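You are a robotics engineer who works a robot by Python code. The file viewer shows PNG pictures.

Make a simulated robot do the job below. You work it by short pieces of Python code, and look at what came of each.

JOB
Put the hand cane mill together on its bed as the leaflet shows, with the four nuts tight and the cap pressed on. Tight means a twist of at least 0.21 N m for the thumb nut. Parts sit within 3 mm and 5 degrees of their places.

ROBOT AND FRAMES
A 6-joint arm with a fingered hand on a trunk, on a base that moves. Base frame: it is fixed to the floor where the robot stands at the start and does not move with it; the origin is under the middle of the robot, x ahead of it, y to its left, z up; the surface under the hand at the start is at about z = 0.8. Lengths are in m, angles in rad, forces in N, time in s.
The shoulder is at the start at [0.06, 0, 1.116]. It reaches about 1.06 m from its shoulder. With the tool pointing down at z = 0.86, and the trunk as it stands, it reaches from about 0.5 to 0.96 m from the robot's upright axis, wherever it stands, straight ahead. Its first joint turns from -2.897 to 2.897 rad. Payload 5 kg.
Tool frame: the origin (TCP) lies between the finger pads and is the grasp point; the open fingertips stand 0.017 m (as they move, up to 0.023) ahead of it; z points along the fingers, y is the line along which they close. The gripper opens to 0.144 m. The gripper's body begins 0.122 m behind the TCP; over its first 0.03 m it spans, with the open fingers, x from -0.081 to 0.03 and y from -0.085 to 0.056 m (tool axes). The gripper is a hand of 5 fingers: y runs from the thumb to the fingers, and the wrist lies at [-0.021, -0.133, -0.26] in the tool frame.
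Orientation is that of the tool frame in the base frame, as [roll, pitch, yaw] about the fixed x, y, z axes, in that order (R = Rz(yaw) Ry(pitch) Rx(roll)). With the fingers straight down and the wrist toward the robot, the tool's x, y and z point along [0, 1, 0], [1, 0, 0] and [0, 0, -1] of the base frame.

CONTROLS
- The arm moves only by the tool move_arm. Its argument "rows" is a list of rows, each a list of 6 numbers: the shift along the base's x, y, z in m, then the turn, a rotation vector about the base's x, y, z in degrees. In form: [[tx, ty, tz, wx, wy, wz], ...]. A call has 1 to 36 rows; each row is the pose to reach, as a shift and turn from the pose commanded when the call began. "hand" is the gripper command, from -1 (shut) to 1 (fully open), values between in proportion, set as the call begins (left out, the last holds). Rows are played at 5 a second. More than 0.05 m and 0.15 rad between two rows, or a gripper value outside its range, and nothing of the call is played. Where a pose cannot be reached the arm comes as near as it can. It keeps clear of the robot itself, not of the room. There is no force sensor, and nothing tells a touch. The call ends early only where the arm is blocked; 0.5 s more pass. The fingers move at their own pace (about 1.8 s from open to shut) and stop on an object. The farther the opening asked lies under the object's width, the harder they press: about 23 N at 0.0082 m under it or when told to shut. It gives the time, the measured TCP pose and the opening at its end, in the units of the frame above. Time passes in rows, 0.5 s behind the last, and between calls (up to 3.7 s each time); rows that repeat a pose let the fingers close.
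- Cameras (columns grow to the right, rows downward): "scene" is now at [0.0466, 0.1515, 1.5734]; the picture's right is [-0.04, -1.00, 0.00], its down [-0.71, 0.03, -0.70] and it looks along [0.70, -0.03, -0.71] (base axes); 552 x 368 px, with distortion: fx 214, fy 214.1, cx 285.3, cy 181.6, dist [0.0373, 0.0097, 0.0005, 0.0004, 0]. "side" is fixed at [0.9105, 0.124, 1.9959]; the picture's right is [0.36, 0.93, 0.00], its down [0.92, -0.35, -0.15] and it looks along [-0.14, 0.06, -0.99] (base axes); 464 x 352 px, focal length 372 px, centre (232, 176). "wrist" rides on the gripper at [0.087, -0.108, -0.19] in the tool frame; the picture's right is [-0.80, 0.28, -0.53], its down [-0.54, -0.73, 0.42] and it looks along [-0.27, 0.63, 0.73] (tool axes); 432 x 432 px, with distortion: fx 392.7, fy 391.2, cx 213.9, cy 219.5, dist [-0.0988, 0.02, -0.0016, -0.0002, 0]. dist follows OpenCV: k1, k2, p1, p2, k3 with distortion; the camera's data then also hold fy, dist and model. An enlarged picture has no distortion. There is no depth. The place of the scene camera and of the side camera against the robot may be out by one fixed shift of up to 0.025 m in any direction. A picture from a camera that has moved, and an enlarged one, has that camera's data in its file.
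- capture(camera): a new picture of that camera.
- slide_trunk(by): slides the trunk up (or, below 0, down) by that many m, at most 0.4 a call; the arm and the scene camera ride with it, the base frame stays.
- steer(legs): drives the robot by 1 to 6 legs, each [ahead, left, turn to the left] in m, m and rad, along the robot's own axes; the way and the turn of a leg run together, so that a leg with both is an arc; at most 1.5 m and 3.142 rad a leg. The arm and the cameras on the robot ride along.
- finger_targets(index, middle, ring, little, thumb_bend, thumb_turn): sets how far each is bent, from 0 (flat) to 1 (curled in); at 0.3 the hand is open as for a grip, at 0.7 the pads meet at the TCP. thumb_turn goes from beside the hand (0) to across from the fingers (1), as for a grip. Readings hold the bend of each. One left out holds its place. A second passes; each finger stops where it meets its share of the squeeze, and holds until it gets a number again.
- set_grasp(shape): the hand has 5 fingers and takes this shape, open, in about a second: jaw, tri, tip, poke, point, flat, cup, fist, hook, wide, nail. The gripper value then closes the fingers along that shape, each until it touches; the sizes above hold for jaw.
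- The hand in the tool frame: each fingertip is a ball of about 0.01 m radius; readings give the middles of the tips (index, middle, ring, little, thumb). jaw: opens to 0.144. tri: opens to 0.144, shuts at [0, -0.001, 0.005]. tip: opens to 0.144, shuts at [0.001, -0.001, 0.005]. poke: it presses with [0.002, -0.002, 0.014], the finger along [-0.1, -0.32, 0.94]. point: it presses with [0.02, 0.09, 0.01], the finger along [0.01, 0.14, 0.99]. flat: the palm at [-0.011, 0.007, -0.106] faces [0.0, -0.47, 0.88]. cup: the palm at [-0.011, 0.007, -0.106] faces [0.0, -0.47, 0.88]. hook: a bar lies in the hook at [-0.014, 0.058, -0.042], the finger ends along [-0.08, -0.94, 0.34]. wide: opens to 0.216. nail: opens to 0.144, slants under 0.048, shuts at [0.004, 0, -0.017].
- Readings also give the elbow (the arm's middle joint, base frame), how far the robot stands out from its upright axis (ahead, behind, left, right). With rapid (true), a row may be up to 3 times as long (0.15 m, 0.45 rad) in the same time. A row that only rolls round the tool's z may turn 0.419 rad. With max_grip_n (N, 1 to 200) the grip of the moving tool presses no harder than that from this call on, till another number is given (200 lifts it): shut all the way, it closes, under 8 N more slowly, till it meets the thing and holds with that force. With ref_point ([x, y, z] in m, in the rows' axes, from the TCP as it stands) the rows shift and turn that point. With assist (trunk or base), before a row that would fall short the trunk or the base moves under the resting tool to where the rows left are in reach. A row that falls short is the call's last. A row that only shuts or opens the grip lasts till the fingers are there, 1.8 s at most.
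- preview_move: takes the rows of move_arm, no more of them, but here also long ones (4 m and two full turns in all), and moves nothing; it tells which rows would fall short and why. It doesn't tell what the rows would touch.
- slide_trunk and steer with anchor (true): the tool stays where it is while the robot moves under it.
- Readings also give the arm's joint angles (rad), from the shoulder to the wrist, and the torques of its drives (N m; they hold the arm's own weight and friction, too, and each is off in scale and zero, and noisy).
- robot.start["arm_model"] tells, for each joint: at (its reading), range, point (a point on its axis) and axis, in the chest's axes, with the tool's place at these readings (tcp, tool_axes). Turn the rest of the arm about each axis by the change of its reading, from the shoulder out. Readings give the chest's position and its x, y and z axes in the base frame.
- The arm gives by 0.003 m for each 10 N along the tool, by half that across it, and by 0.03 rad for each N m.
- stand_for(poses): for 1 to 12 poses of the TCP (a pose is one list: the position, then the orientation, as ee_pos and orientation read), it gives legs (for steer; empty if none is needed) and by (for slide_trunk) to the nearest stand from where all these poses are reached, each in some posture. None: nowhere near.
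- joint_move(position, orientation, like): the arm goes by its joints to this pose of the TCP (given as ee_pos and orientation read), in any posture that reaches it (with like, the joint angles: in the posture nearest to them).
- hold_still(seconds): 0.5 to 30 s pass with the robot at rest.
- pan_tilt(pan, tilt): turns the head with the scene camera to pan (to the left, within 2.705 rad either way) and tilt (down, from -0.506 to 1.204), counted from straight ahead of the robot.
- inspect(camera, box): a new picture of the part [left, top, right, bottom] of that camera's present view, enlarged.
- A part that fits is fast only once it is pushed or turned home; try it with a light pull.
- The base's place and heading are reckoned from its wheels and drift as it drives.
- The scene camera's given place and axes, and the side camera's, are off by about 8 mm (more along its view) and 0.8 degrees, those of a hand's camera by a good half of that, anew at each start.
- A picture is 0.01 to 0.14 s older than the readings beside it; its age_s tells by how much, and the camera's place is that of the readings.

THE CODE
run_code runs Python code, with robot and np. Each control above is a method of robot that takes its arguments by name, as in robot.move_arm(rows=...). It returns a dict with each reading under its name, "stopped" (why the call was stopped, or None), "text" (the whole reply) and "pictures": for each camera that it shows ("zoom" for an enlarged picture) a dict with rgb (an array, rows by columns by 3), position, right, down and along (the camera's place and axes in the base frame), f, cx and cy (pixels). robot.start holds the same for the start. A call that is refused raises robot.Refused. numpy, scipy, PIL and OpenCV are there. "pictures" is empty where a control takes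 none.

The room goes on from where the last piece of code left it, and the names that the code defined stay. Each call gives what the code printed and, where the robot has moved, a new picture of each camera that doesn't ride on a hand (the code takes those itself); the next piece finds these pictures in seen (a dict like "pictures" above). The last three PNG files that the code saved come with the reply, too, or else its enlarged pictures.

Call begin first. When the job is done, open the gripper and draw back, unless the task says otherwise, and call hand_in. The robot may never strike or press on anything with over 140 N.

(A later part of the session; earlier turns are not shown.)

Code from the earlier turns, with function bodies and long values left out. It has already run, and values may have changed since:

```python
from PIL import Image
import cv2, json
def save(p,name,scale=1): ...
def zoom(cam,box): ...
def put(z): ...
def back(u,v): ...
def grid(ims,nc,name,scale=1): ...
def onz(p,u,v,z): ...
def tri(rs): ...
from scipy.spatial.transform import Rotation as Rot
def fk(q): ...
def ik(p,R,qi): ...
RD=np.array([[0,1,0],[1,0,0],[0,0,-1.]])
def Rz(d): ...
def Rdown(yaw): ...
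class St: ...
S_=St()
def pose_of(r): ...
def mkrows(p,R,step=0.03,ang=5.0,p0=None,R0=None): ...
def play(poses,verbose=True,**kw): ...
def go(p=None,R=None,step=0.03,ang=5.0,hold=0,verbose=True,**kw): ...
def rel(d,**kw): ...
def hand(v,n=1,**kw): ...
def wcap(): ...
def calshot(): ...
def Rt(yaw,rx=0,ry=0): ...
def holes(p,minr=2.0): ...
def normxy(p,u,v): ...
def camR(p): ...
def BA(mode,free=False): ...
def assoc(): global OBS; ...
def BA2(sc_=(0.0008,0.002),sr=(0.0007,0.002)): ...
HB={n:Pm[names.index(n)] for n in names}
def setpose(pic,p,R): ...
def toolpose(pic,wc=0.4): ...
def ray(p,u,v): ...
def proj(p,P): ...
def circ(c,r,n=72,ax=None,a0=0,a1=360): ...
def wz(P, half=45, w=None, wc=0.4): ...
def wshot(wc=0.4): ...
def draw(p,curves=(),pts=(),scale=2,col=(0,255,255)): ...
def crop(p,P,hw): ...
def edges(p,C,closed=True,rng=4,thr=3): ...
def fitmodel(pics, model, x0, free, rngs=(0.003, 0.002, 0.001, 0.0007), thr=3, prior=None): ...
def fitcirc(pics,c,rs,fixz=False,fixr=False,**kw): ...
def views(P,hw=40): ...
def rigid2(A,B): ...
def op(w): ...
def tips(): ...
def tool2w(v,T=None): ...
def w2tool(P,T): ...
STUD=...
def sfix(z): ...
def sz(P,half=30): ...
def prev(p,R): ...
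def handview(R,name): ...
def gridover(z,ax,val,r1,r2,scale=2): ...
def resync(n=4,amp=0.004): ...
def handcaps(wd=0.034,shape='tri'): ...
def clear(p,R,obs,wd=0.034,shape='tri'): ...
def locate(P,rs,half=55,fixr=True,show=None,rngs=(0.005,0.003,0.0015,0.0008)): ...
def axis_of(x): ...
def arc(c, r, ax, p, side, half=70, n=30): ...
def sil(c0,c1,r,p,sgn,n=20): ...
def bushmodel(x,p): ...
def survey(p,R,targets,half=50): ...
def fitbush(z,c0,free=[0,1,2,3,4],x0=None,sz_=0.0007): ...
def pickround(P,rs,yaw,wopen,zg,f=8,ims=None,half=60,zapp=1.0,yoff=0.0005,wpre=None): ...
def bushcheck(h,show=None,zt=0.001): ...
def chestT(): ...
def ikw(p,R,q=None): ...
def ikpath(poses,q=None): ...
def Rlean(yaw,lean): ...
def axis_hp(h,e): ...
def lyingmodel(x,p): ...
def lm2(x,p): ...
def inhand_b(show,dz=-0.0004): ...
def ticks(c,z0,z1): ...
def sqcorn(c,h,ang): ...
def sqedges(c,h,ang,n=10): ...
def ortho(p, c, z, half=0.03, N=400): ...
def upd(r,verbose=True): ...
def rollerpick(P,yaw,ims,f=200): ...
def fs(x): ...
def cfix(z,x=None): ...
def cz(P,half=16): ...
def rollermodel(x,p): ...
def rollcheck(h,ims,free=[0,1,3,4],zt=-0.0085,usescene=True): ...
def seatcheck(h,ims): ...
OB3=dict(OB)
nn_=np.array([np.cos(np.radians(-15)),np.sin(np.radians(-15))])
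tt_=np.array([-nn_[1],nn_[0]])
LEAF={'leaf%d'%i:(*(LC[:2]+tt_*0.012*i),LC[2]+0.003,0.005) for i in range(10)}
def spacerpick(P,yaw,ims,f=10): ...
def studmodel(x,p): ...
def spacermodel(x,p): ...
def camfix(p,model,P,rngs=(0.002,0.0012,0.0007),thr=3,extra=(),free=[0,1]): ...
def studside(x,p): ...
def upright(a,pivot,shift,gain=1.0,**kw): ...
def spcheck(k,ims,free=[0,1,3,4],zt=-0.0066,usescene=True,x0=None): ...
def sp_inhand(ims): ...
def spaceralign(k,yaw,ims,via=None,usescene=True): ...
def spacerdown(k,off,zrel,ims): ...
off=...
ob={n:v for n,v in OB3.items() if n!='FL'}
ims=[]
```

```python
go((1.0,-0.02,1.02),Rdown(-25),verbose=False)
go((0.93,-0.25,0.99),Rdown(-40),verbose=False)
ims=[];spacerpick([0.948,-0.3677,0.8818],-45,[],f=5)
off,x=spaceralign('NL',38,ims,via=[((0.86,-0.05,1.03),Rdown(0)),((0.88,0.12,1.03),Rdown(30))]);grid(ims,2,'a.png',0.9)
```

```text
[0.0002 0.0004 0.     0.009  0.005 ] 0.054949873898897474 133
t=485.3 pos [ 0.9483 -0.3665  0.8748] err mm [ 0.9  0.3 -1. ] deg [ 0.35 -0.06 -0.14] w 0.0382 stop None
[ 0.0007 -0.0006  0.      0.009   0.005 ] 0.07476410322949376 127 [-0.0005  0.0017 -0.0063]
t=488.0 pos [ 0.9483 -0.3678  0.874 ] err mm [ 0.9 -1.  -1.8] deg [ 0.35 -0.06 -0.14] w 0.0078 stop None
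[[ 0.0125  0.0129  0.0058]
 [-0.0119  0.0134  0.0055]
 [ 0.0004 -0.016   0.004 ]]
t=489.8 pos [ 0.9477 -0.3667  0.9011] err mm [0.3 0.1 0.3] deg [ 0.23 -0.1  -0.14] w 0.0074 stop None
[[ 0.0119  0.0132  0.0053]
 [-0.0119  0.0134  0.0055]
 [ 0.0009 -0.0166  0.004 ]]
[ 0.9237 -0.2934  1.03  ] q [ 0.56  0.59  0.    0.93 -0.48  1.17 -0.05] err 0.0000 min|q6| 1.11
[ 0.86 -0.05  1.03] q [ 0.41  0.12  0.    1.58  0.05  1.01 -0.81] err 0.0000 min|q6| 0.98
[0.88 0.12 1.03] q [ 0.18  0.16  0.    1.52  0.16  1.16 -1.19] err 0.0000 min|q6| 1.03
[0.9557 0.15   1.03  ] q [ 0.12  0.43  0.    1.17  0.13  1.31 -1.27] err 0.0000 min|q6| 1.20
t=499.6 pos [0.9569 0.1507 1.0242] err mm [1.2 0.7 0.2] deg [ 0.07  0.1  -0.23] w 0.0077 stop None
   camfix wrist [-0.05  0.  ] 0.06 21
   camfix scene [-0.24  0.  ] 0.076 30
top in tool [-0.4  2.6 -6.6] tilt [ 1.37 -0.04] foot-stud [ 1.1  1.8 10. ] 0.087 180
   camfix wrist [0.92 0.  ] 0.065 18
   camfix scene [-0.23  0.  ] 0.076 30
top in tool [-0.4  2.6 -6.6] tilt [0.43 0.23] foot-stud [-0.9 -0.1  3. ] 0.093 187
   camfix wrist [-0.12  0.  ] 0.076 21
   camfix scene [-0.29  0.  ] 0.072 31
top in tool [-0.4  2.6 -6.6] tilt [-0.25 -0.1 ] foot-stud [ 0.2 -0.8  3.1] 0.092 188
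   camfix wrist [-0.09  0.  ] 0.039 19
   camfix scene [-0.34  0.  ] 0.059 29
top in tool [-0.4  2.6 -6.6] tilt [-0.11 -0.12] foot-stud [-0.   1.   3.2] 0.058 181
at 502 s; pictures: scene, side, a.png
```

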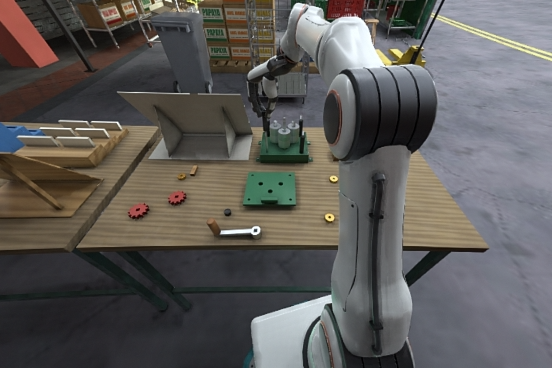

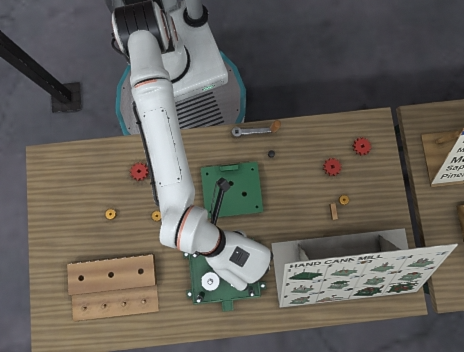

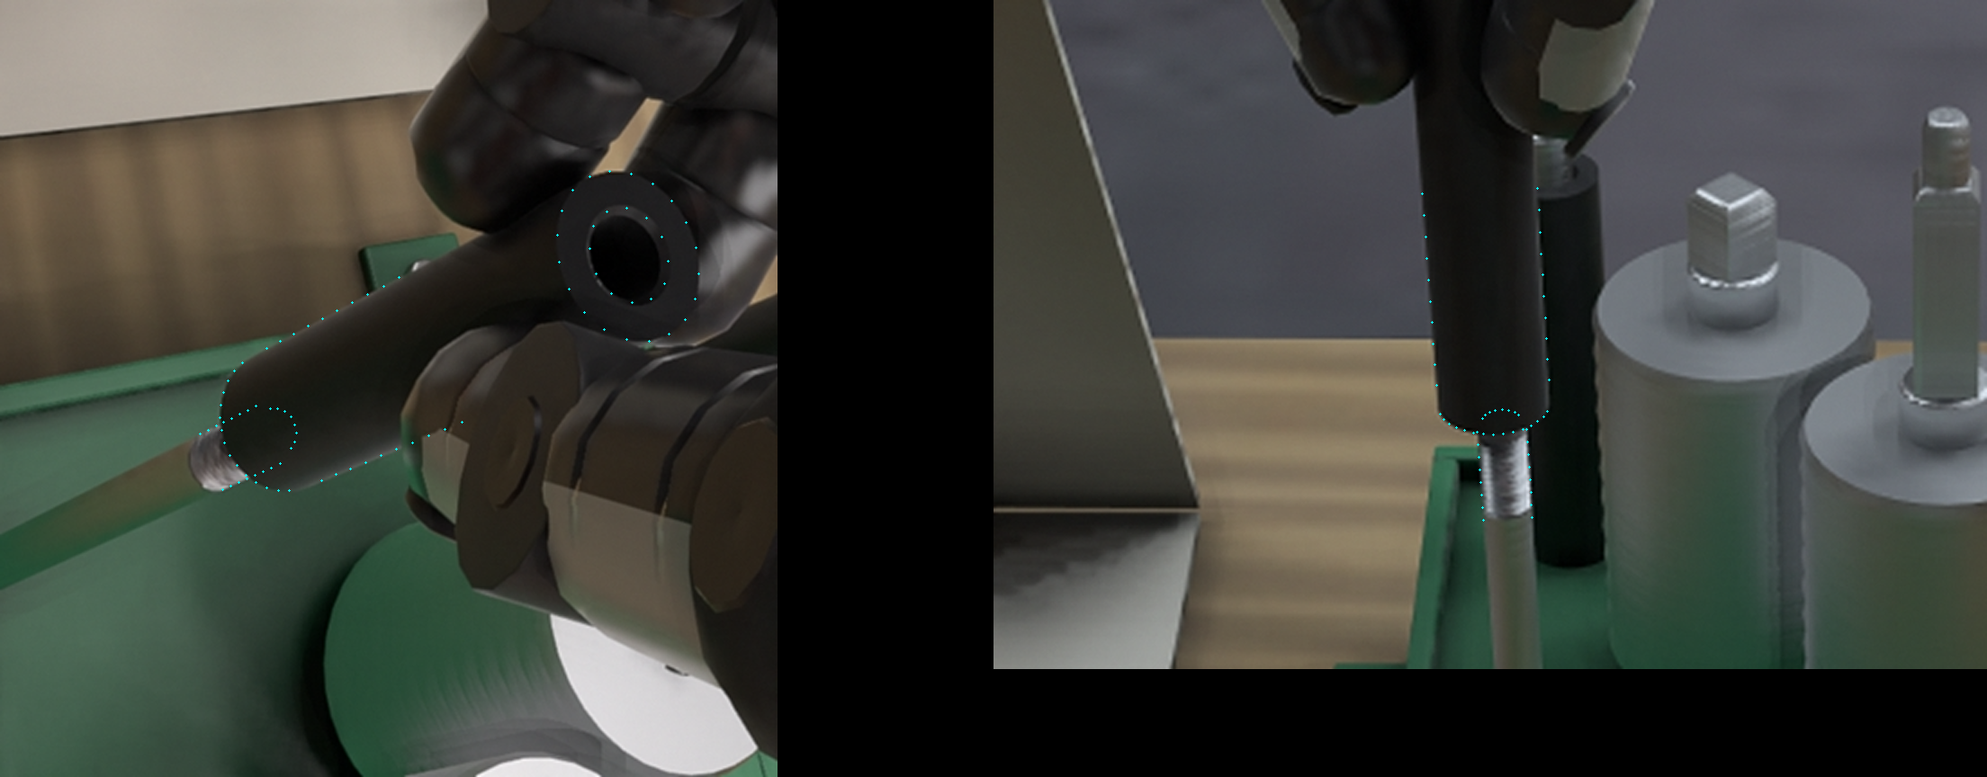

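```python
ii=[];off,x=spcheck('NL',ii)
assert np.linalg.norm(off[:2])<0.0013
ims=[];spacerdown('NL',off,0.917,ims);grid(ims,3,'b.png',1.1)
PC=np.mean([HB['p'+k] for k in('NL','NR','FL','FR')],0);print(PC)
n3=np.r_[nn_,0];t3=np.r_[tt_,0]
TAB=PC-n3*0.062+[0,0,0.01]
SV=[]
go((0.86,0.16,1.015),Rdown(20),hand=0.6,verbose=False)
survey((0.72,0.16,0.93),Rdown(0),dict(tab=TAB,pl=PC),75)
survey((0.72,0.12,0.93),Rdown(60),dict(tab=TAB,pl=PC),75)
survey((0.74,0.14,0.93),Rt(30,0,15),dict(tab=TAB,pl=PC),75)
grid([d['w'] for d in SV]+[d['tab'] for d in SV if 'tab' in d],3,'a.png',1.4)
```

```text
camfix wrist [0.31 0.  ] 0.083 21
   camfix scene [-0.23  0.  ] 0.076 30
top in tool [-0.4  2.6 -6.6] tilt [-0.02 -0.04] foot-stud [1.  0.1 2.7] 0.086 182
top in tool [-0.4  2.5 -6.6] tilt [-0.1  -0.06] 0.109
t=503.9 pos [0.9547 0.149  1.0049] err mm [1.7 0.7 0.1] deg [ 0.24 -0.03 -0.22] w 0.0077 stop None
top in tool [-0.5  2.6 -6.6] tilt [ 0.35 -0.01] 0.105
top in tool [-0.4  2.6 -6.6] tilt [ 0.03 -0.04] 0.106
t=508.0 pos [0.9543 0.1488 0.9161] err mm [ 1.3  0.5 -0.9] deg [ 0.25  0.05 -0.28] w 0.0077 stop None
t=512.2 pos [0.955  0.1495 1.0141] err mm [ 2.   1.2 -0.9] deg [ 0.13  0.1  -0.28] w 0.0252 stop None
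[0.7759 0.175  0.821 ]
t=515.9 pos [0.7197 0.1612 0.9294] err mm [-0.3  1.2 -0.6] deg [ 0.46  0.38 -0.33] w 0.1167 stop None
t=519.0 pos [0.7207 0.1196 0.9294] err mm [ 0.7 -0.4 -0.6] deg [ 0.02 -0.14 -0.23] w 0.1167 stop None
t=521.1 pos [0.7409 0.1402 0.9294] err mm [ 0.9  0.2 -0.6] deg [-0.16  0.08 -0.07] w 0.1167 stop None
at 521 s; pictures: scene, side, b.png, a.png
```

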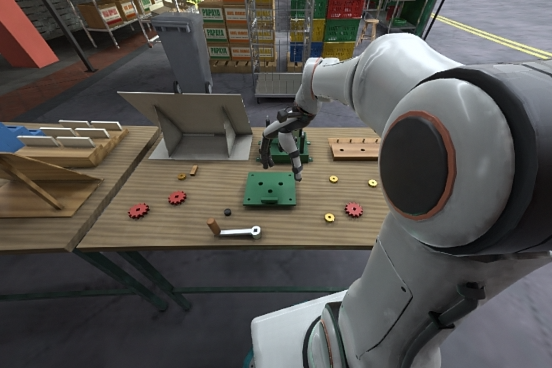

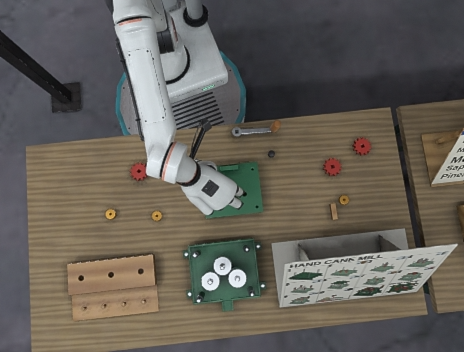

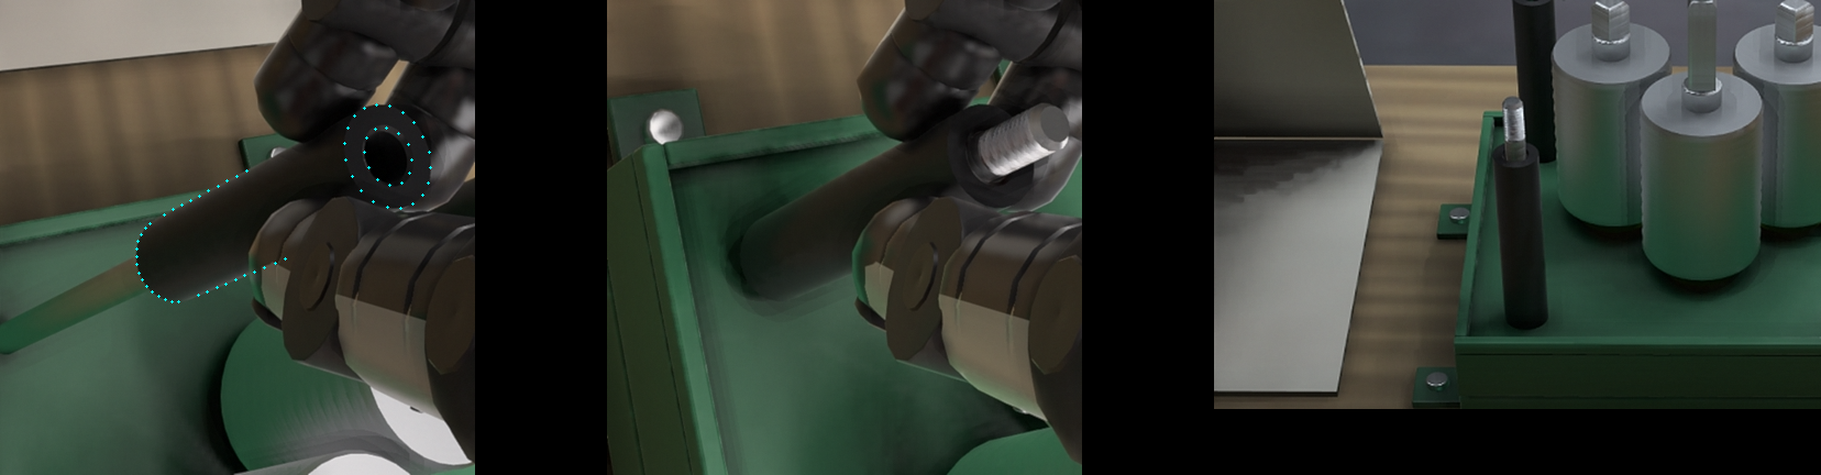

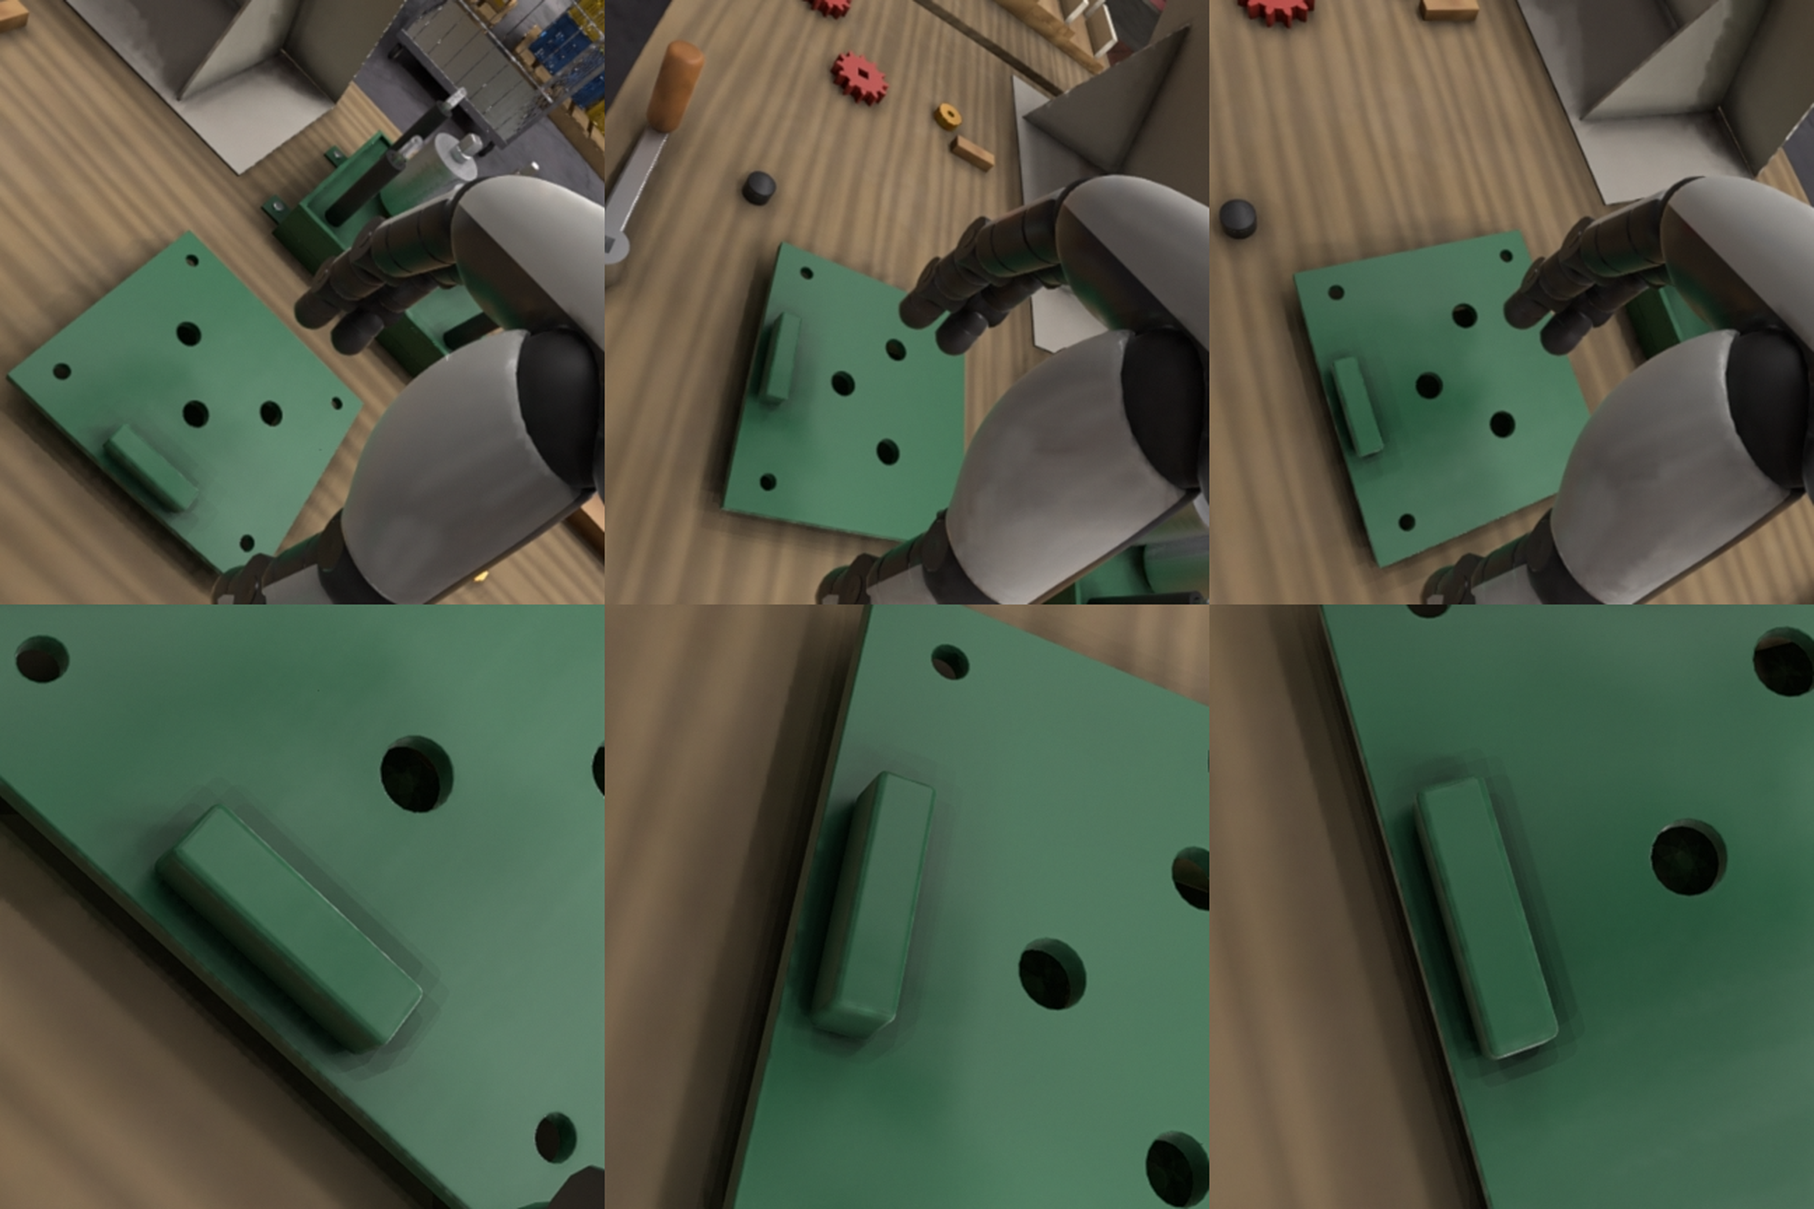

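```python
def rectmodel(c,hn,ht,th,n=14):
    nn=np.array([np.cos(th),np.sin(th),0]);tt=np.array([-nn[1],nn[0],0]);K=[c+a*hn*nn+b*ht*tt for a,b in((1,1),(-1,1),(-1,-1),(1,-1))]
    return [(np.linspace(K[i]*0.93+K[(i+1)%4]*0.07,K[i]*0.07+K[(i+1)%4]*0.93,n),False) for i in range(4)]
for nm,(u,v),d in [('FL',(189,230),0),('NL',(8,377),0),('FR',(362,402),0),('NL',(783-605,242),1),('NR',(724-605,507),1),('NL',(1294-1210,274),2),('NR',(1380-1210,566),2),('FL',(1521-1210,231),2)]:
    P=onz(SV[d]['w'],u/1.4,v/1.4,0.821)-PC;print(nm,round(P@n3,4),round(P@t3,4))
T1,e=tri([ray(SV[0]['tab'],219/1.4,(805-605)/1.4),ray(SV[1]['tab'],(935-605)/1.4,(787-605)/1.4),ray(SV[2]['tab'],(1479-1210)/1.4,(777-605)/1.4)]);print('tab corner',(T1-PC)@n3,(T1-PC)@t3,T1[2],e)
go((0.76,0.15,0.98),Rdown(-15))
r=robot.set_grasp(shape='wide');upd(r);print(r['fingertips'],r['bend'])
for wd in (0.19,0.175,0.16,0.15,0.14):
    r=hand(wd/0.108-1,verbose=False);print(wd,r['width'],r['fingertips'])
r=hand(0.175/0.108-1,verbose=False)
grid([wshot(),cz(S_.p,40),cz(PC,24)],3,'a.png',1.1)
```

```text
FL 0.0772 0.0893
NL -0.0829 0.0874
FR 0.078 -0.089
NL -0.082 0.0885
NR -0.082 -0.0911
NL -0.0828 0.0889
NR -0.0824 -0.0898
FL 0.0773 0.0882
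tab corner -0.06415013182672816 0.026477940225549074 0.8374422639241352 [0.0004332663628594873, 0.00021199184144021449, 0.00022519224745649343]
t=524.3 pos [0.7611 0.1497 0.9785] err mm [ 1.1 -0.3 -1.5] deg [ 0.07 -0.17 -0.17] w 0.1167 stop None
t=525.2 pos [0.7613 0.1495 0.9786] err mm [ 1.3 -0.5 -1.4] deg [ 0.07 -0.17 -0.17] w 0.2148 stop None
[[0.0079, 0.115, -0.023], [-0.0159, 0.1147, -0.0217], [-0.0397, 0.1148, -0.0265], [-0.0684, 0.104, -0.0461], [0.0004, -0.1198, -0.0213]] [0.15, 0.16, 0.14, 0.07, 0.0, 1.0]
0.19 0.1926 [[0.008, 0.1039, -0.0116], [-0.0157, 0.105, -0.0117], [-0.039, 0.1051, -0.0155], [-0.0624, 0.1021, -0.0444], [0.0004, -0.1065, -0.012]]
0.175 0.1745 [[0.0091, 0.0959, -0.005], [-0.0155, 0.0966, -0.0037], [-0.0394, 0.0972, -0.0103], [-0.0608, 0.0952, -0.0372], [0.0002, -0.0969, -0.0069]]
0.16 0.1591 [[0.0089, 0.0897, -0.0002], [-0.0158, 0.0895, 0.0006], [-0.0391, 0.0909, -0.0047], [-0.0618, 0.0876, -0.0313], [-0.0002, -0.0913, -0.0022]]
0.15 0.1495 [[0.0078, 0.0838, 0.0032], [-0.0159, 0.0846, 0.0039], [-0.0392, 0.0863, -0.0017], [-0.0609, 0.0833, -0.028], [0.0, -0.0845, 0.0012]]
0.14 0.1367 [[0.0093, 0.0798, 0.0045], [-0.017, 0.0804, 0.0052], [-0.0393, 0.0798, -0.0004], [-0.0613, 0.0786, -0.0257], [-0.0004, -0.0804, 0.0032]]
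at 533 s; pictures: scene, side, a.png
```

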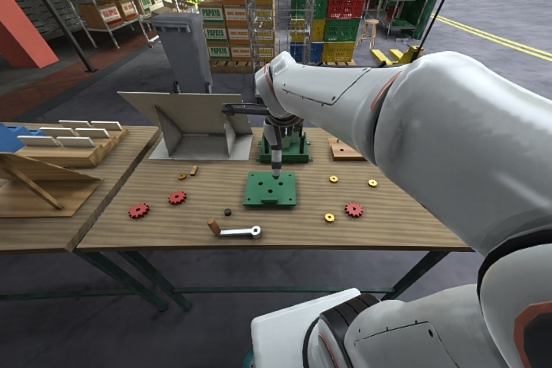

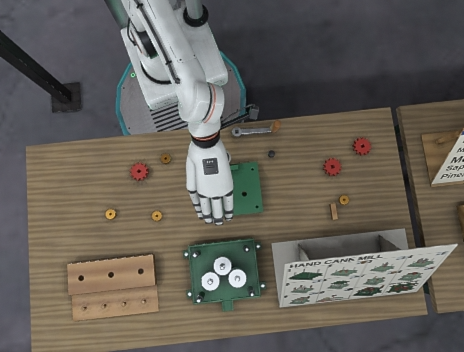

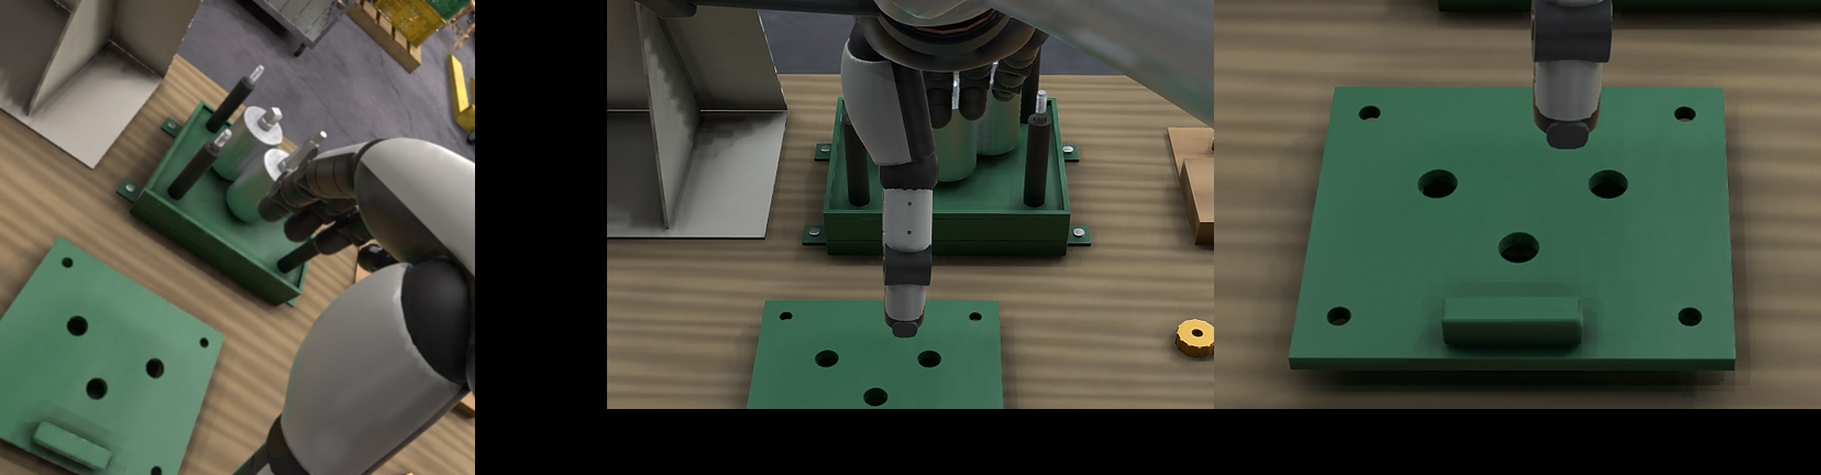

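```python
go((0.84,0.06,1.22),Rdown(0),hand=0.16/0.108-1,verbose=False)
go(S_.p,Rot.from_euler('x',85,degrees=True).as_matrix()@Rdown(0),ang=8,hold=1)
z=sz(tool2w([0,0,-0.05]),62);z['tool']=(S_.p.copy(),S_.R.copy());print(S_.r['fingertips'])
Image.fromarray(gridover(z,0,0.005,np.arange(-0.12,0.121,0.02),np.arange(-0.12,0.021,0.02))).save('a.png')
go(S_.p,Rdown(0),ang=8)
```

```text
t=538.6 pos [0.8401 0.0599 1.2193] err mm [ 0.1 -0.1 -0.7] deg [0.14 0.17 0.04] w 0.1609 stop None
[[0.0083, 0.0899, 0.0], [-0.0159, 0.09, 0.0019], [-0.0391, 0.0915, -0.0049], [-0.06, 0.0826, -0.0295], [-0.0003, -0.0913, -0.0021]]
t=541.3 pos [0.8405 0.0599 1.2194] err mm [ 0.5 -0.1 -0.6] deg [-0.06  0.21 -0.33] w 0.1609 stop None
at 541 s; pictures: scene, side, a.png
```

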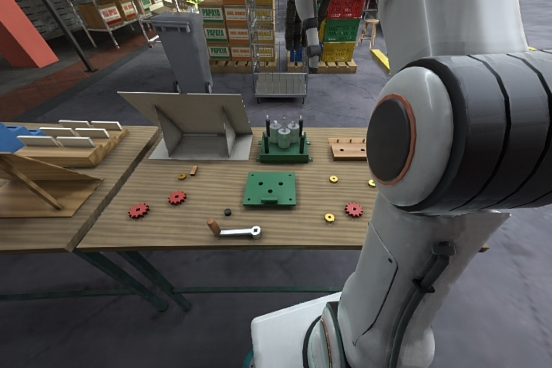

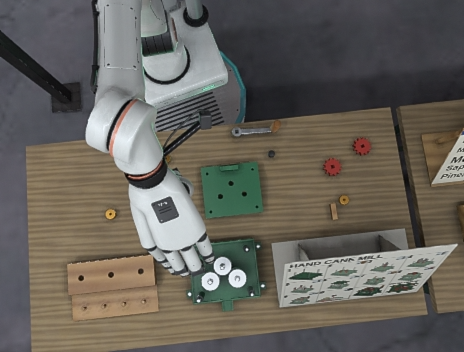

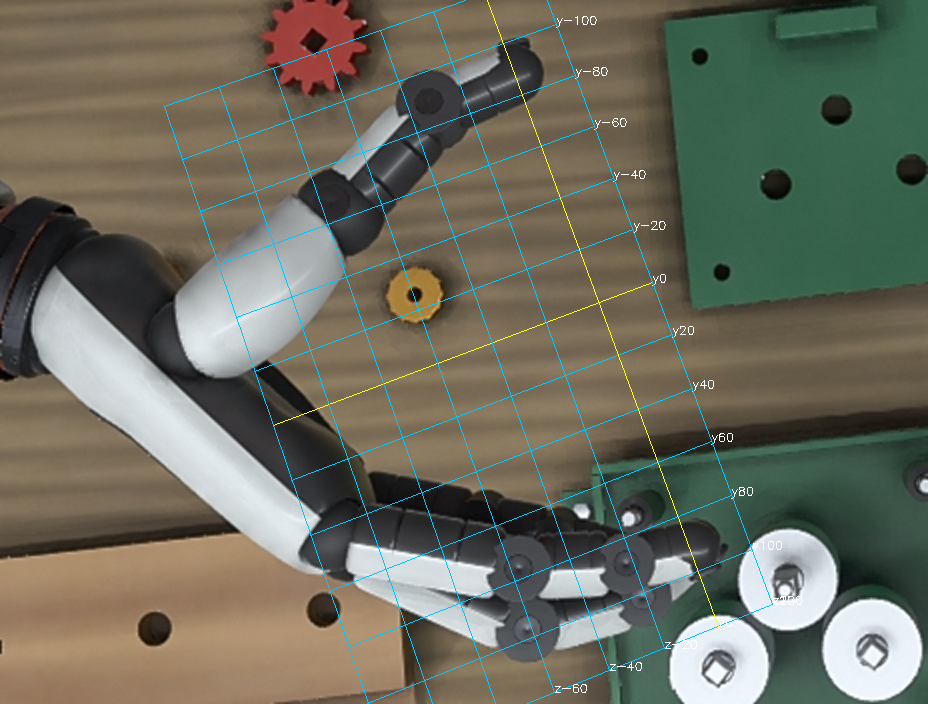

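```python
PH={k:np.array([(HB['p'+k]-PC)@n3,(HB['p'+k]-PC)@t3,0]) for k in('NL','NR','FL','FR','N','L','R')}
PH=dict(NL=[-0.06,0.072],NR=[-0.06,-0.072],FL=[0.06,0.072],FR=[0.06,-0.072],N=[PH['N'][0],0],L=[(PH['L'][0]+PH['R'][0])/2,0.03755],R=[(PH['L'][0]+PH['R'][0])/2,-0.03755])
PH={k:np.r_[v,0] for k,v in PH.items()};print(PH)
def plR(x): return Rot.from_rotvec([x[3],x[4],0]).as_matrix()@Rz(np.degrees(x[5]))
def platemodel(x,p):
    R=plR(x);c=x[:3];out=[]
    for k,v in PH.items(): out.append((c+circ(v,0.0047 if len(k)==2 else 0.00855,24 if len(k)==2 else 36)@R.T,True))
    return out
def plateedges(x,p):
    R=plR(x);return [(x[:3]+C@R.T,cl) for C,cl in rectmodel(np.array([-0.0025,0,0]),0.08,0.089,0,24)]
def wfull(w=None):
    w=wshot() if w is None else w
    return [setpose(zoom('wrist',b),*w['tool']) for b in([0,100,220,320],[0,212,220,432],[150,212,370,432])]
def fitplate(ps,x0,free=[0,1,2,3,4,5],rngs=(0.003,0.002,0.001,0.0006)):
    x,e,n=fitmodel(ps,platemodel,x0,free,rngs=rngs,thr=10);return x,e,n
RP=Rdown(-15);G0=PC+n3*(-0.0025)+t3*0.008
go(np.r_[G0[:2],0.93],RP,hand=0.182/0.108-1,verbose=False)
go(np.r_[G0[:2],0.85],step=0.015,hold=1)
w=wshot();ps=wfull(w)
x,e,n=fitplate(ps,np.r_[PC,0,0,np.radians(-15)]);print(x[:3]-PC,np.degrees(x[3:]),e,n)
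grid([draw(w,[C[::2] for C,_ in platemodel(x,w)+plateedges(x,w)])],1,'a.png')
print(S_.r['joint angles'])
```

```text
{'NL': array([-0.06 ,  0.072,  0.   ]), 'NR': array([-0.06 , -0.072,  0.   ]), 'FL': array([0.06 , 0.072, 0.   ]), 'FR': array([ 0.06 , -0.072,  0.   ]), 'N': array([-0.0221,  0.    ,  0.    ]), 'L': array([0.0155, 0.0376, 0.    ]), 'R': array([ 0.0155, -0.0376,  0.    ])}
t=546.3 pos [0.7765 0.1834 0.8487] err mm [ 0.9  0.  -1.3] deg [-0.08 -0.07  0.  ] w 0.1824 stop None
[-0.0008 -0.0004  0.0012] [  0.1097   0.1232 -14.7954] 0.08527240806660166 260
[-0.195, -0.065, 0.0, 2.243, -0.794, 0.525, 0.853]
at 546 s; pictures: scene, side, a.png
```

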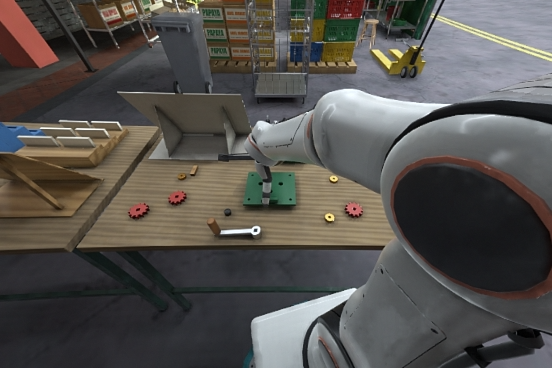

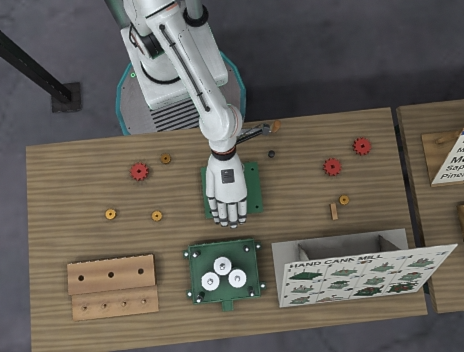

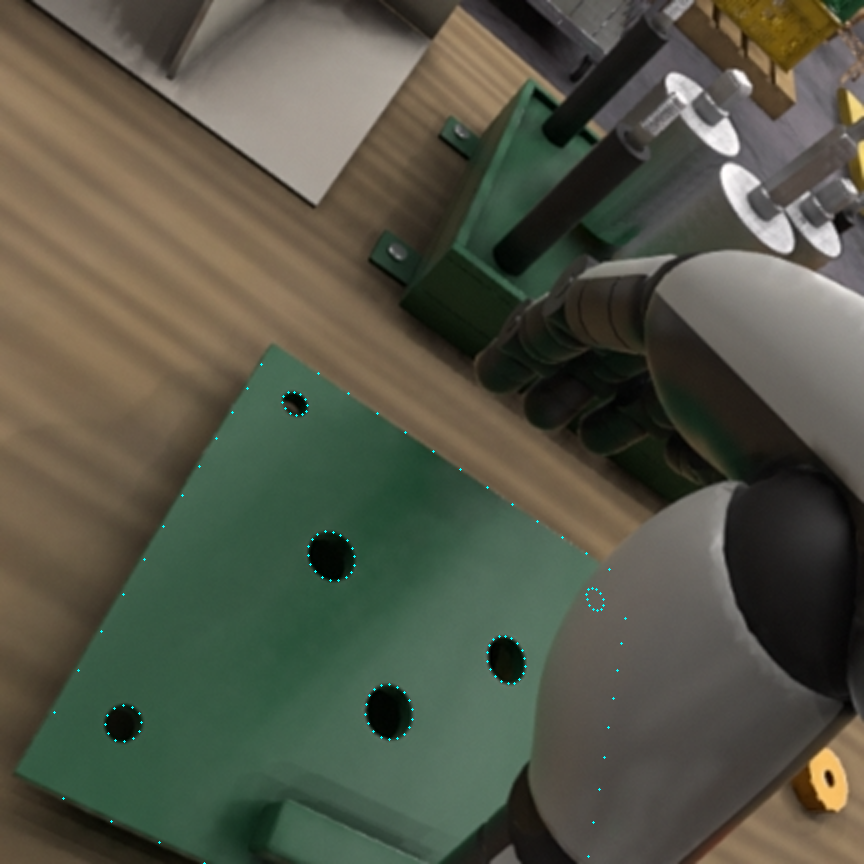

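```python
S_.p=S_.p+np.array([0.0008,0,-0.0007])
go(np.r_[G0[:2]+[-0.0003,0],0.8145],step=0.007,hold=1)
hand(0.166/0.108-1,verbose=False,max_grip_n=200);print(S_.r['fingertips'])
hand(0.150/0.108-1,n=4);print(S_.r['fingertips'],S_.r['joint torques'])
w=wshot();ps=wfull(w)
x,e,n=fitplate(ps,np.r_[PC,0,0,np.radians(-15)]);print(x[:3]-PC,np.degrees(x[3:]),e,n,w2tool(x[:3],w['tool']))
rel([0,0,0.012],step=0.002,hold=2);print(S_.r['fingertips'],S_.r['joint torques'])
w=wshot();ps=wfull(w);x[2]+=0.012
x,e,n=fitplate(ps,x,rngs=(0.006,0.004,0.002,0.001,0.0006));print(x[:3]-PC,np.degrees(x[3:]),e,n,w2tool(x[:3],w['tool']))
xp=x.copy()
grid([draw(w,[C[::2] for C,_ in platemodel(x,w)+plateedges(x,w)]),cv2.resize(np.asarray(cz(PC,24)['rgb']),None,fx=1.5,fy=1.5)],2,'a.png')
```

```text
t=547.7 pos [0.7746 0.1834 0.8141] err mm [-0.7  0.  -0.4] deg [-0.16  0.08  0.  ] w 0.1824 stop None
[[0.0082, 0.0914, -0.0019], [-0.0163, 0.093, -0.0005], [-0.0392, 0.0938, -0.0066], [-0.063, 0.0912, -0.0334], [-0.0002, -0.092, -0.0032]]
t=550.6 pos [0.7747 0.1833 0.8152] err mm [-0.6 -0.1  0.7] deg [-0.19 -0.04  0.06] w 0.1598 stop None
[[0.0084, 0.0886, -0.0003], [-0.0161, 0.0893, 0.0021], [-0.0394, 0.0888, -0.0016], [-0.0604, 0.0826, -0.0281], [-0.0003, -0.0875, -0.0001]] [-0.66, -19.02, 0.19, -16.21, -0.68, -1.11, -0.02]
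[-0.0002 -0.0006  0.0007] [ -0.2281  -0.0984 -14.9004] 0.060310508849930444 199 [-0.0084  0.0032 -0.0067]
t=553.0 pos [0.7763 0.1836 0.8269] err mm [1.  0.2 0.4] deg [-0.08 -0.07  0.  ] w 0.158 stop None
[[0.0085, 0.0906, -0.0005], [-0.015, 0.0883, 0.0026], [-0.0383, 0.0889, -0.0027], [-0.0604, 0.0826, -0.0281], [0.0003, -0.0858, 0.0007]] [-0.53, -23.06, 0.32, -18.26, -1.14, -1.72, -0.02]
[ 0.001  -0.0003  0.012 ] [ -0.6328  -0.1572 -14.8473] 0.05201886031828528 192 [-0.0081  0.0037 -0.006 ]
at 553 s; pictures: scene, side, a.png
```

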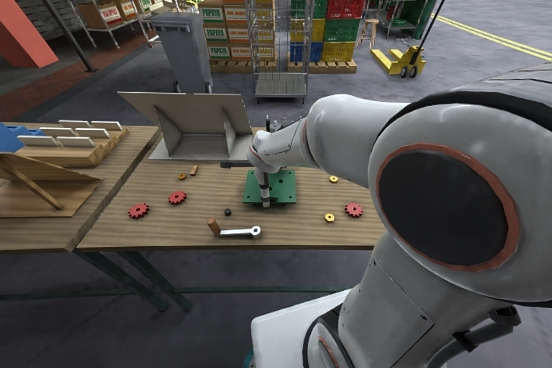

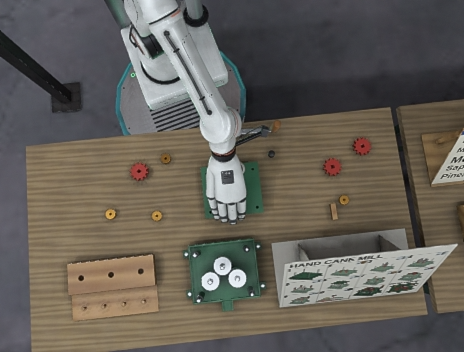

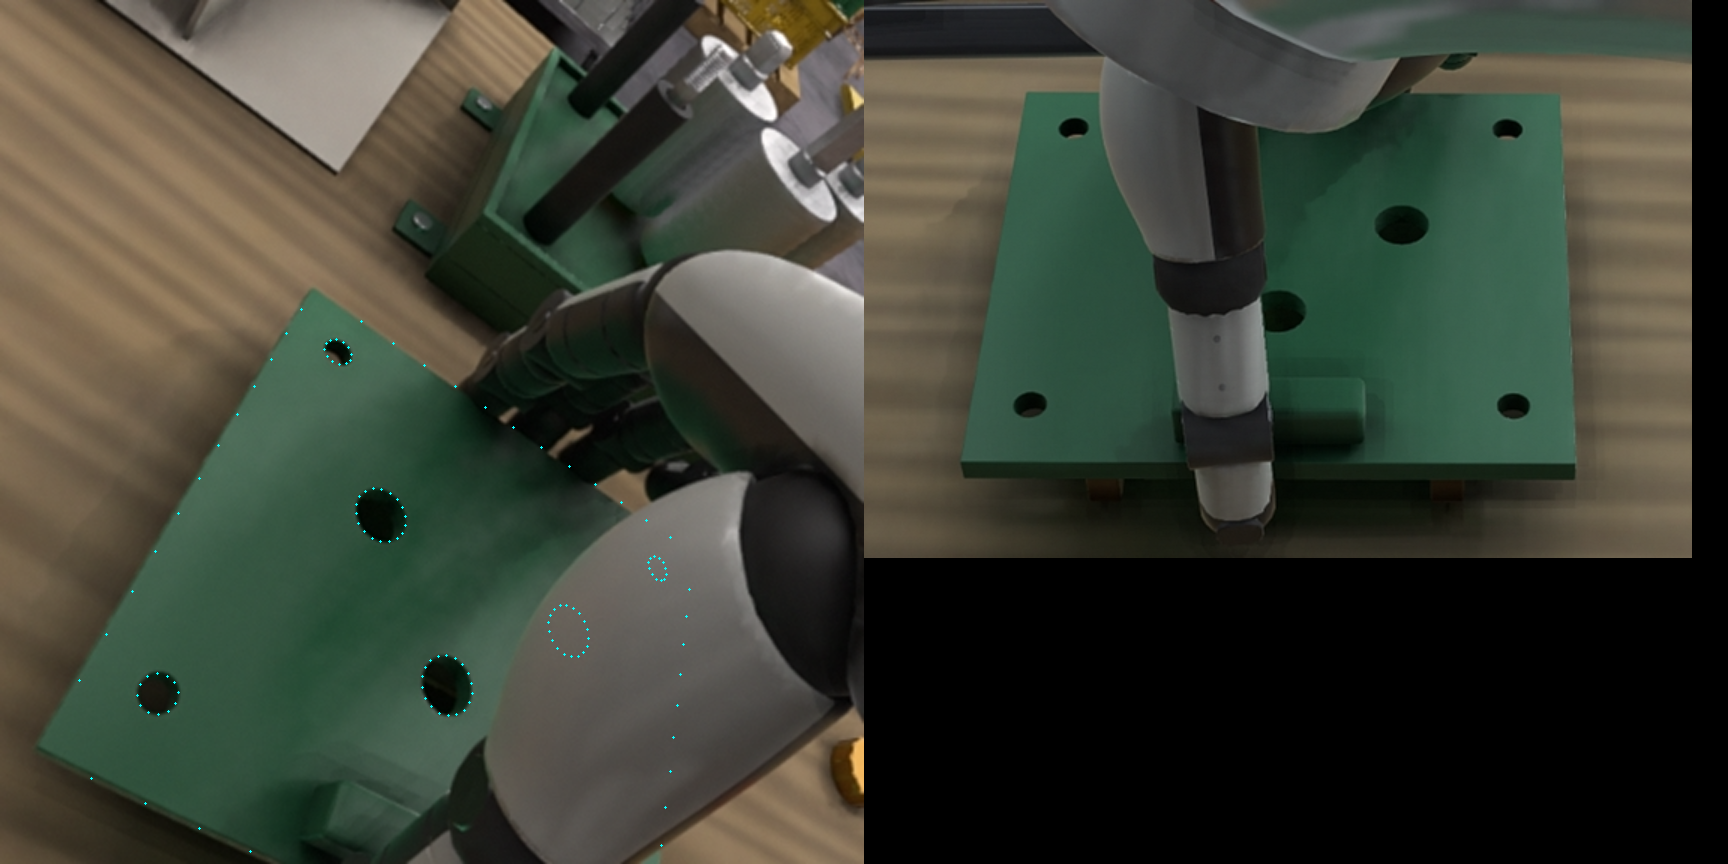

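```python
def plate_inhand(xprev,Tprev,rngs=(0.003,0.002,0.001,0.0006)):
    w=wshot();ps=wfull(w);p,R=w['tool']
    Rp=R@Tprev[1].T@plR(xprev);c=p+R@w2tool(xprev[:3],Tprev)
    yaw=np.arctan2(Rp[1,0],Rp[0,0]);rv=Rot.from_matrix(Rp@Rz(np.degrees(yaw)).T).as_rotvec()
    x,e,n=fitplate(ps,np.r_[c,rv[:2],yaw],rngs=rngs)
    print('plate in tool',np.round(w2tool(x[:3],w['tool'])*1e3,1),np.round(Rot.from_matrix((R@RD.T).T@plR(x)).as_rotvec(degrees=True),2),'world ang',np.round(np.degrees(x[3:]),2),round(e,3),n)
    return x,w,ps
robot.hold_still(seconds=3)
xp,w,ps=plate_inhand(xp,w['tool'])
rel([0,0,0.03],step=0.006,verbose=False)
go(np.r_[S_.p[:2],1.0],step=0.015,hold=1)
xp,w,ps=plate_inhand(xp,w['tool'])
BC=np.mean(list(STUD.values()),0);print(BC)
pin=w2tool(xp[:3],w['tool'])
go(np.r_[(BC-S_.R@pin)[:2],1.0],step=0.015,hold=2)
xp,w,ps=plate_inhand(xp,w['tool']);print(xp[:3]-BC)
grid([draw(w,[C[::2] for C,_ in platemodel(xp,w)],list(STUD.values())),cv2.resize(np.asarray(cz(BC+[0,0,0.02],26)['rgb']),None,fx=1.6,fy=1.6)],2,'a.png')
```

```text
plate in tool [-8.3  3.6 -6. ] [-0.57 -0.24  0.31] world ang [ -0.66  -0.13 -14.72] 0.064 195
t=559.9 pos [0.7759 0.1835 1.0011] err mm [0.6 0.1 1.1] deg [-0.05  0.05 -0.11] w 0.1579 stop None
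plate in tool [-8.4  3.5 -5.4] [-1.3  -1.01  0.12] world ang [ -1.57  -0.67 -14.99] 0.099 181
[0.9953 0.0648 0.9423]
t=564.7 pos [0.9933 0.0731 1.0022] err mm [-0.9 -0.8  2.2] deg [ 0.16  0.17 -0.11] w 0.1579 stop None
plate in tool [-8.3  2.5 -5.3] [-0.09 -0.37  0.06] world ang [ -0.07  -0.27 -15.07] 0.092 172
[-0.0013  0.0001  0.0643]
at 565 s; pictures: scene, side, a.png
```

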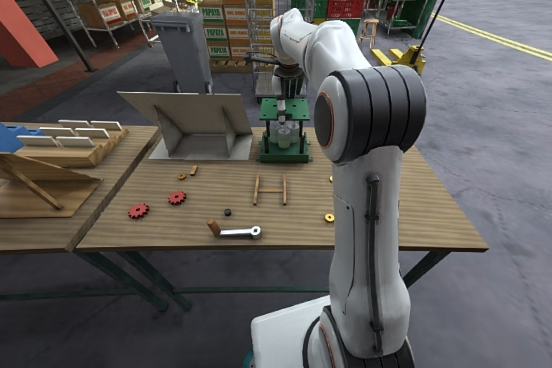

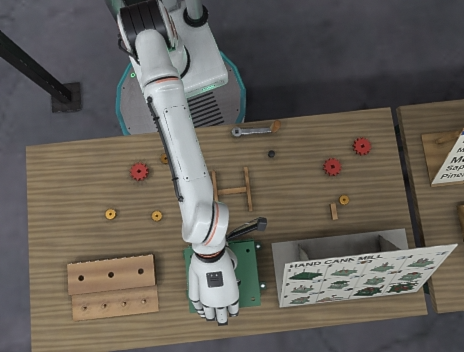

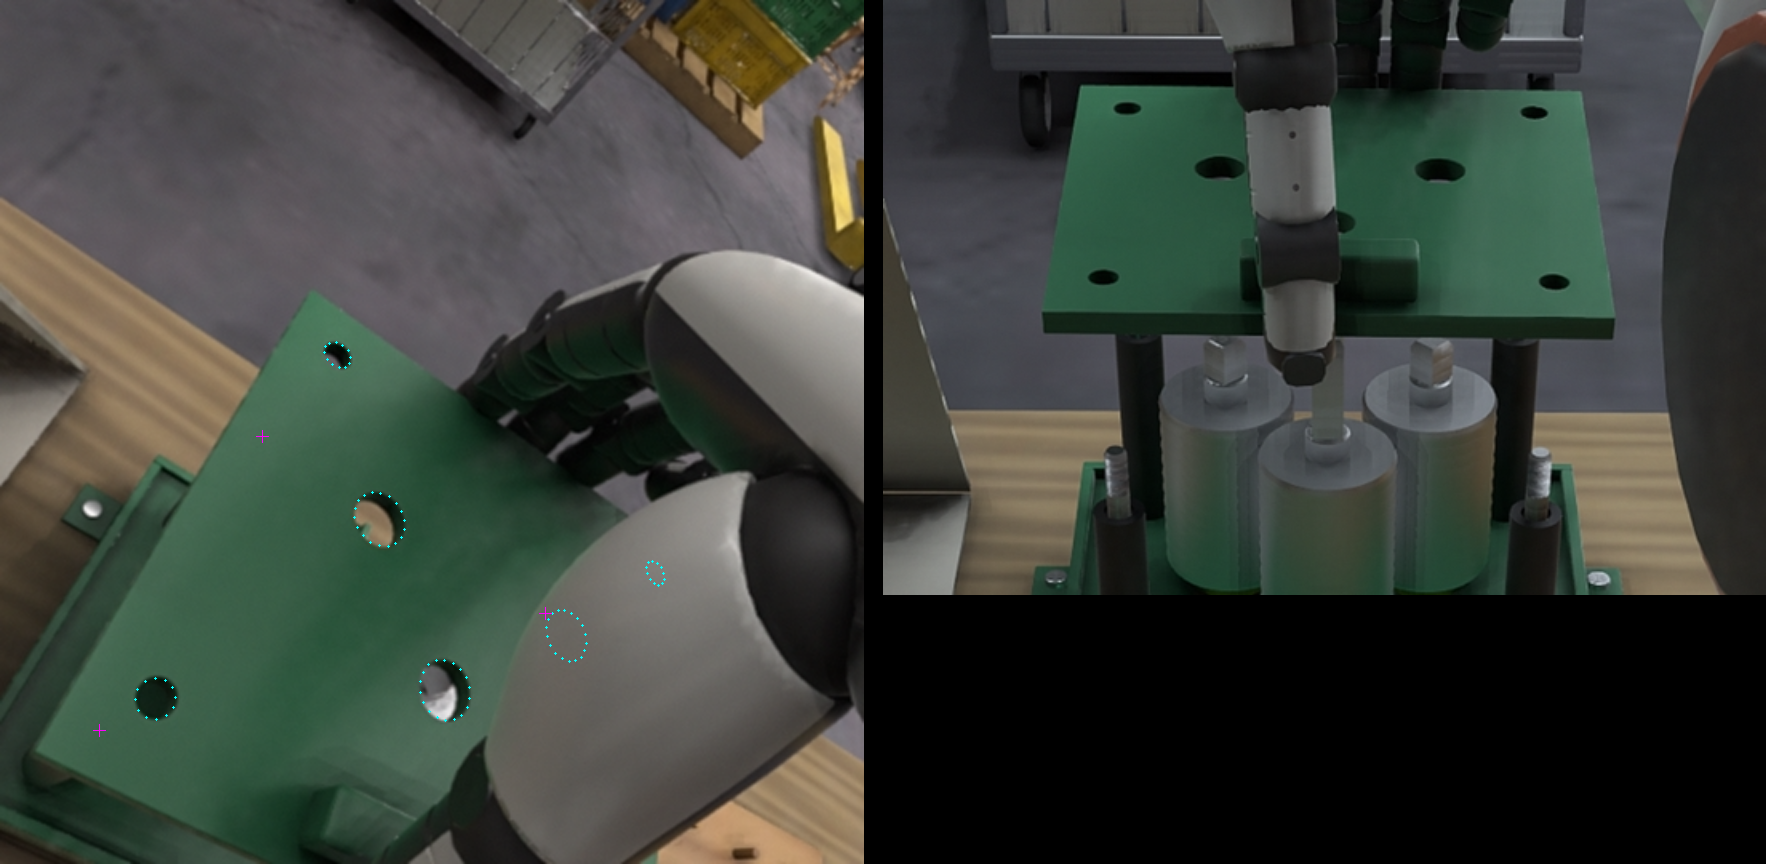

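```python
def platemodel2(x,p):
    R=plR(x);c=x[:3];cam=p.get('cam','wrist');out=[]
    keys={'wrist':['NL','FL','L','N'],'scene':['NL','NR','FL','FR','L','R'],'side':['NL','FL']}[cam] if USEHOLES else []
    for k in keys: out.append((c+circ(PH[k],0.0047 if len(k)==2 else 0.00855,24)@R.T,True))
    def seg(a,b,n=20,z=0): return (c+np.linspace([*a,z],[*b,z],n)@R.T,False)
    n0,n1,t=PE
    if cam=='wrist': out+=[seg((n0+.005,t),(n1-.005,t),30),seg((n1,t-.005),(n1,0.035)),seg((n0,t-.005),(n0,0.05))]
    if cam=='scene': out+=[seg((n0+.005,t),(n1-.005,t)),seg((n0+.005,-t),(n1-.005,-t)),seg((n1,t-.005),(n1,0.05)),seg((n1,-t+.005),(n1,-0.065)),seg((n0,t-.005),(n0,0.035),z=-0.006),seg((n0,-t+.005),(n0,-0.02),z=-0.006)]
    if cam=='side': out+=[seg((n0+.005,t),(n1-.005,t)),seg((n1,t-.005),(n1,0.055)),seg((n0,t-.005),(n0,0.05))]
    return out
PE=[-0.0825,0.0775,0.089];USEHOLES=True
def scenefix(c):
    # sideways shift from the two near spacers, height from the bed's near rim is left as calibrated
    def m(x,p):
        d=x[:3]-BC;return [(sil(STUD[k]*[1,1,0]+[0,0,0.905]+d,STUD[k]*[1,1,0]+[0,0,0.86]+d,0.009,p,s),False) for k in('NL','NR') for s in(-1,1)]
    return camfix(c,m,BC,free=[0])
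def platefit3(x0,ims=None):
    w=wshot();ps=wfull(w)[:2];c=cz(BC+[0,0,-0.01],27);c['cam']='scene';c=scenefix(c);s=sz(BC+t3*0.04+[0,0,0.02],38);s['cam']='side'
    x=np.array(x0)
    x,e,n=fitmodel([c,s],platemodel2,x,[0,1,2,3,4,5],rngs=(0.003,0.002,0.001,0.0007),thr=6)
    print('fixed cams: off',np.round((x[:3]-BC)*1e3,1),'n,t',round((x[:3]-BC)@n3*1e3,1),round((x[:3]-BC)@t3*1e3,1),'ang',np.round(np.degrees(x[3:]),2),round(e,3),n)
    xw,e,n=fitmodel(ps,platemodel2,x,[0,1,2,3,4,5],rngs=(0.003,0.002,0.001,0.0007),thr=6)
    print('wrist     : off',np.round((xw[:3]-BC)*1e3,1),'ang',np.round(np.degrees(xw[3:]),2),round(e,3),n,'in tool',np.round(w2tool(xw[:3],w['tool'])*1e3,1))
    if ims is not None:
        for q,xx in ((c,x),(s,x),(w,xw)): ims.append(draw(q,[C[::2] for C,_ in platemodel2(xx,q)],[],scale=2 if q is not w else 1))
    return x,xw,w
ims=[];x,xw,w=platefit3(xp,ims);grid(ims[:2],1,'a.png',1.0)
```

```text
camfix scene [0.1 0. ] 0.208 40
fixed cams: off [ 0.5  0.1 62.8] n,t 0.5 0.2 ang [  0.13  -0.04 -15.15] 0.133 254
wrist     : off [-0.8  0.1 63.7] ang [ -0.09   0.02 -15.6 ] 0.12 147 in tool [-8.2  2.9 -4.6]
at 565 s; pictures: a.png
```

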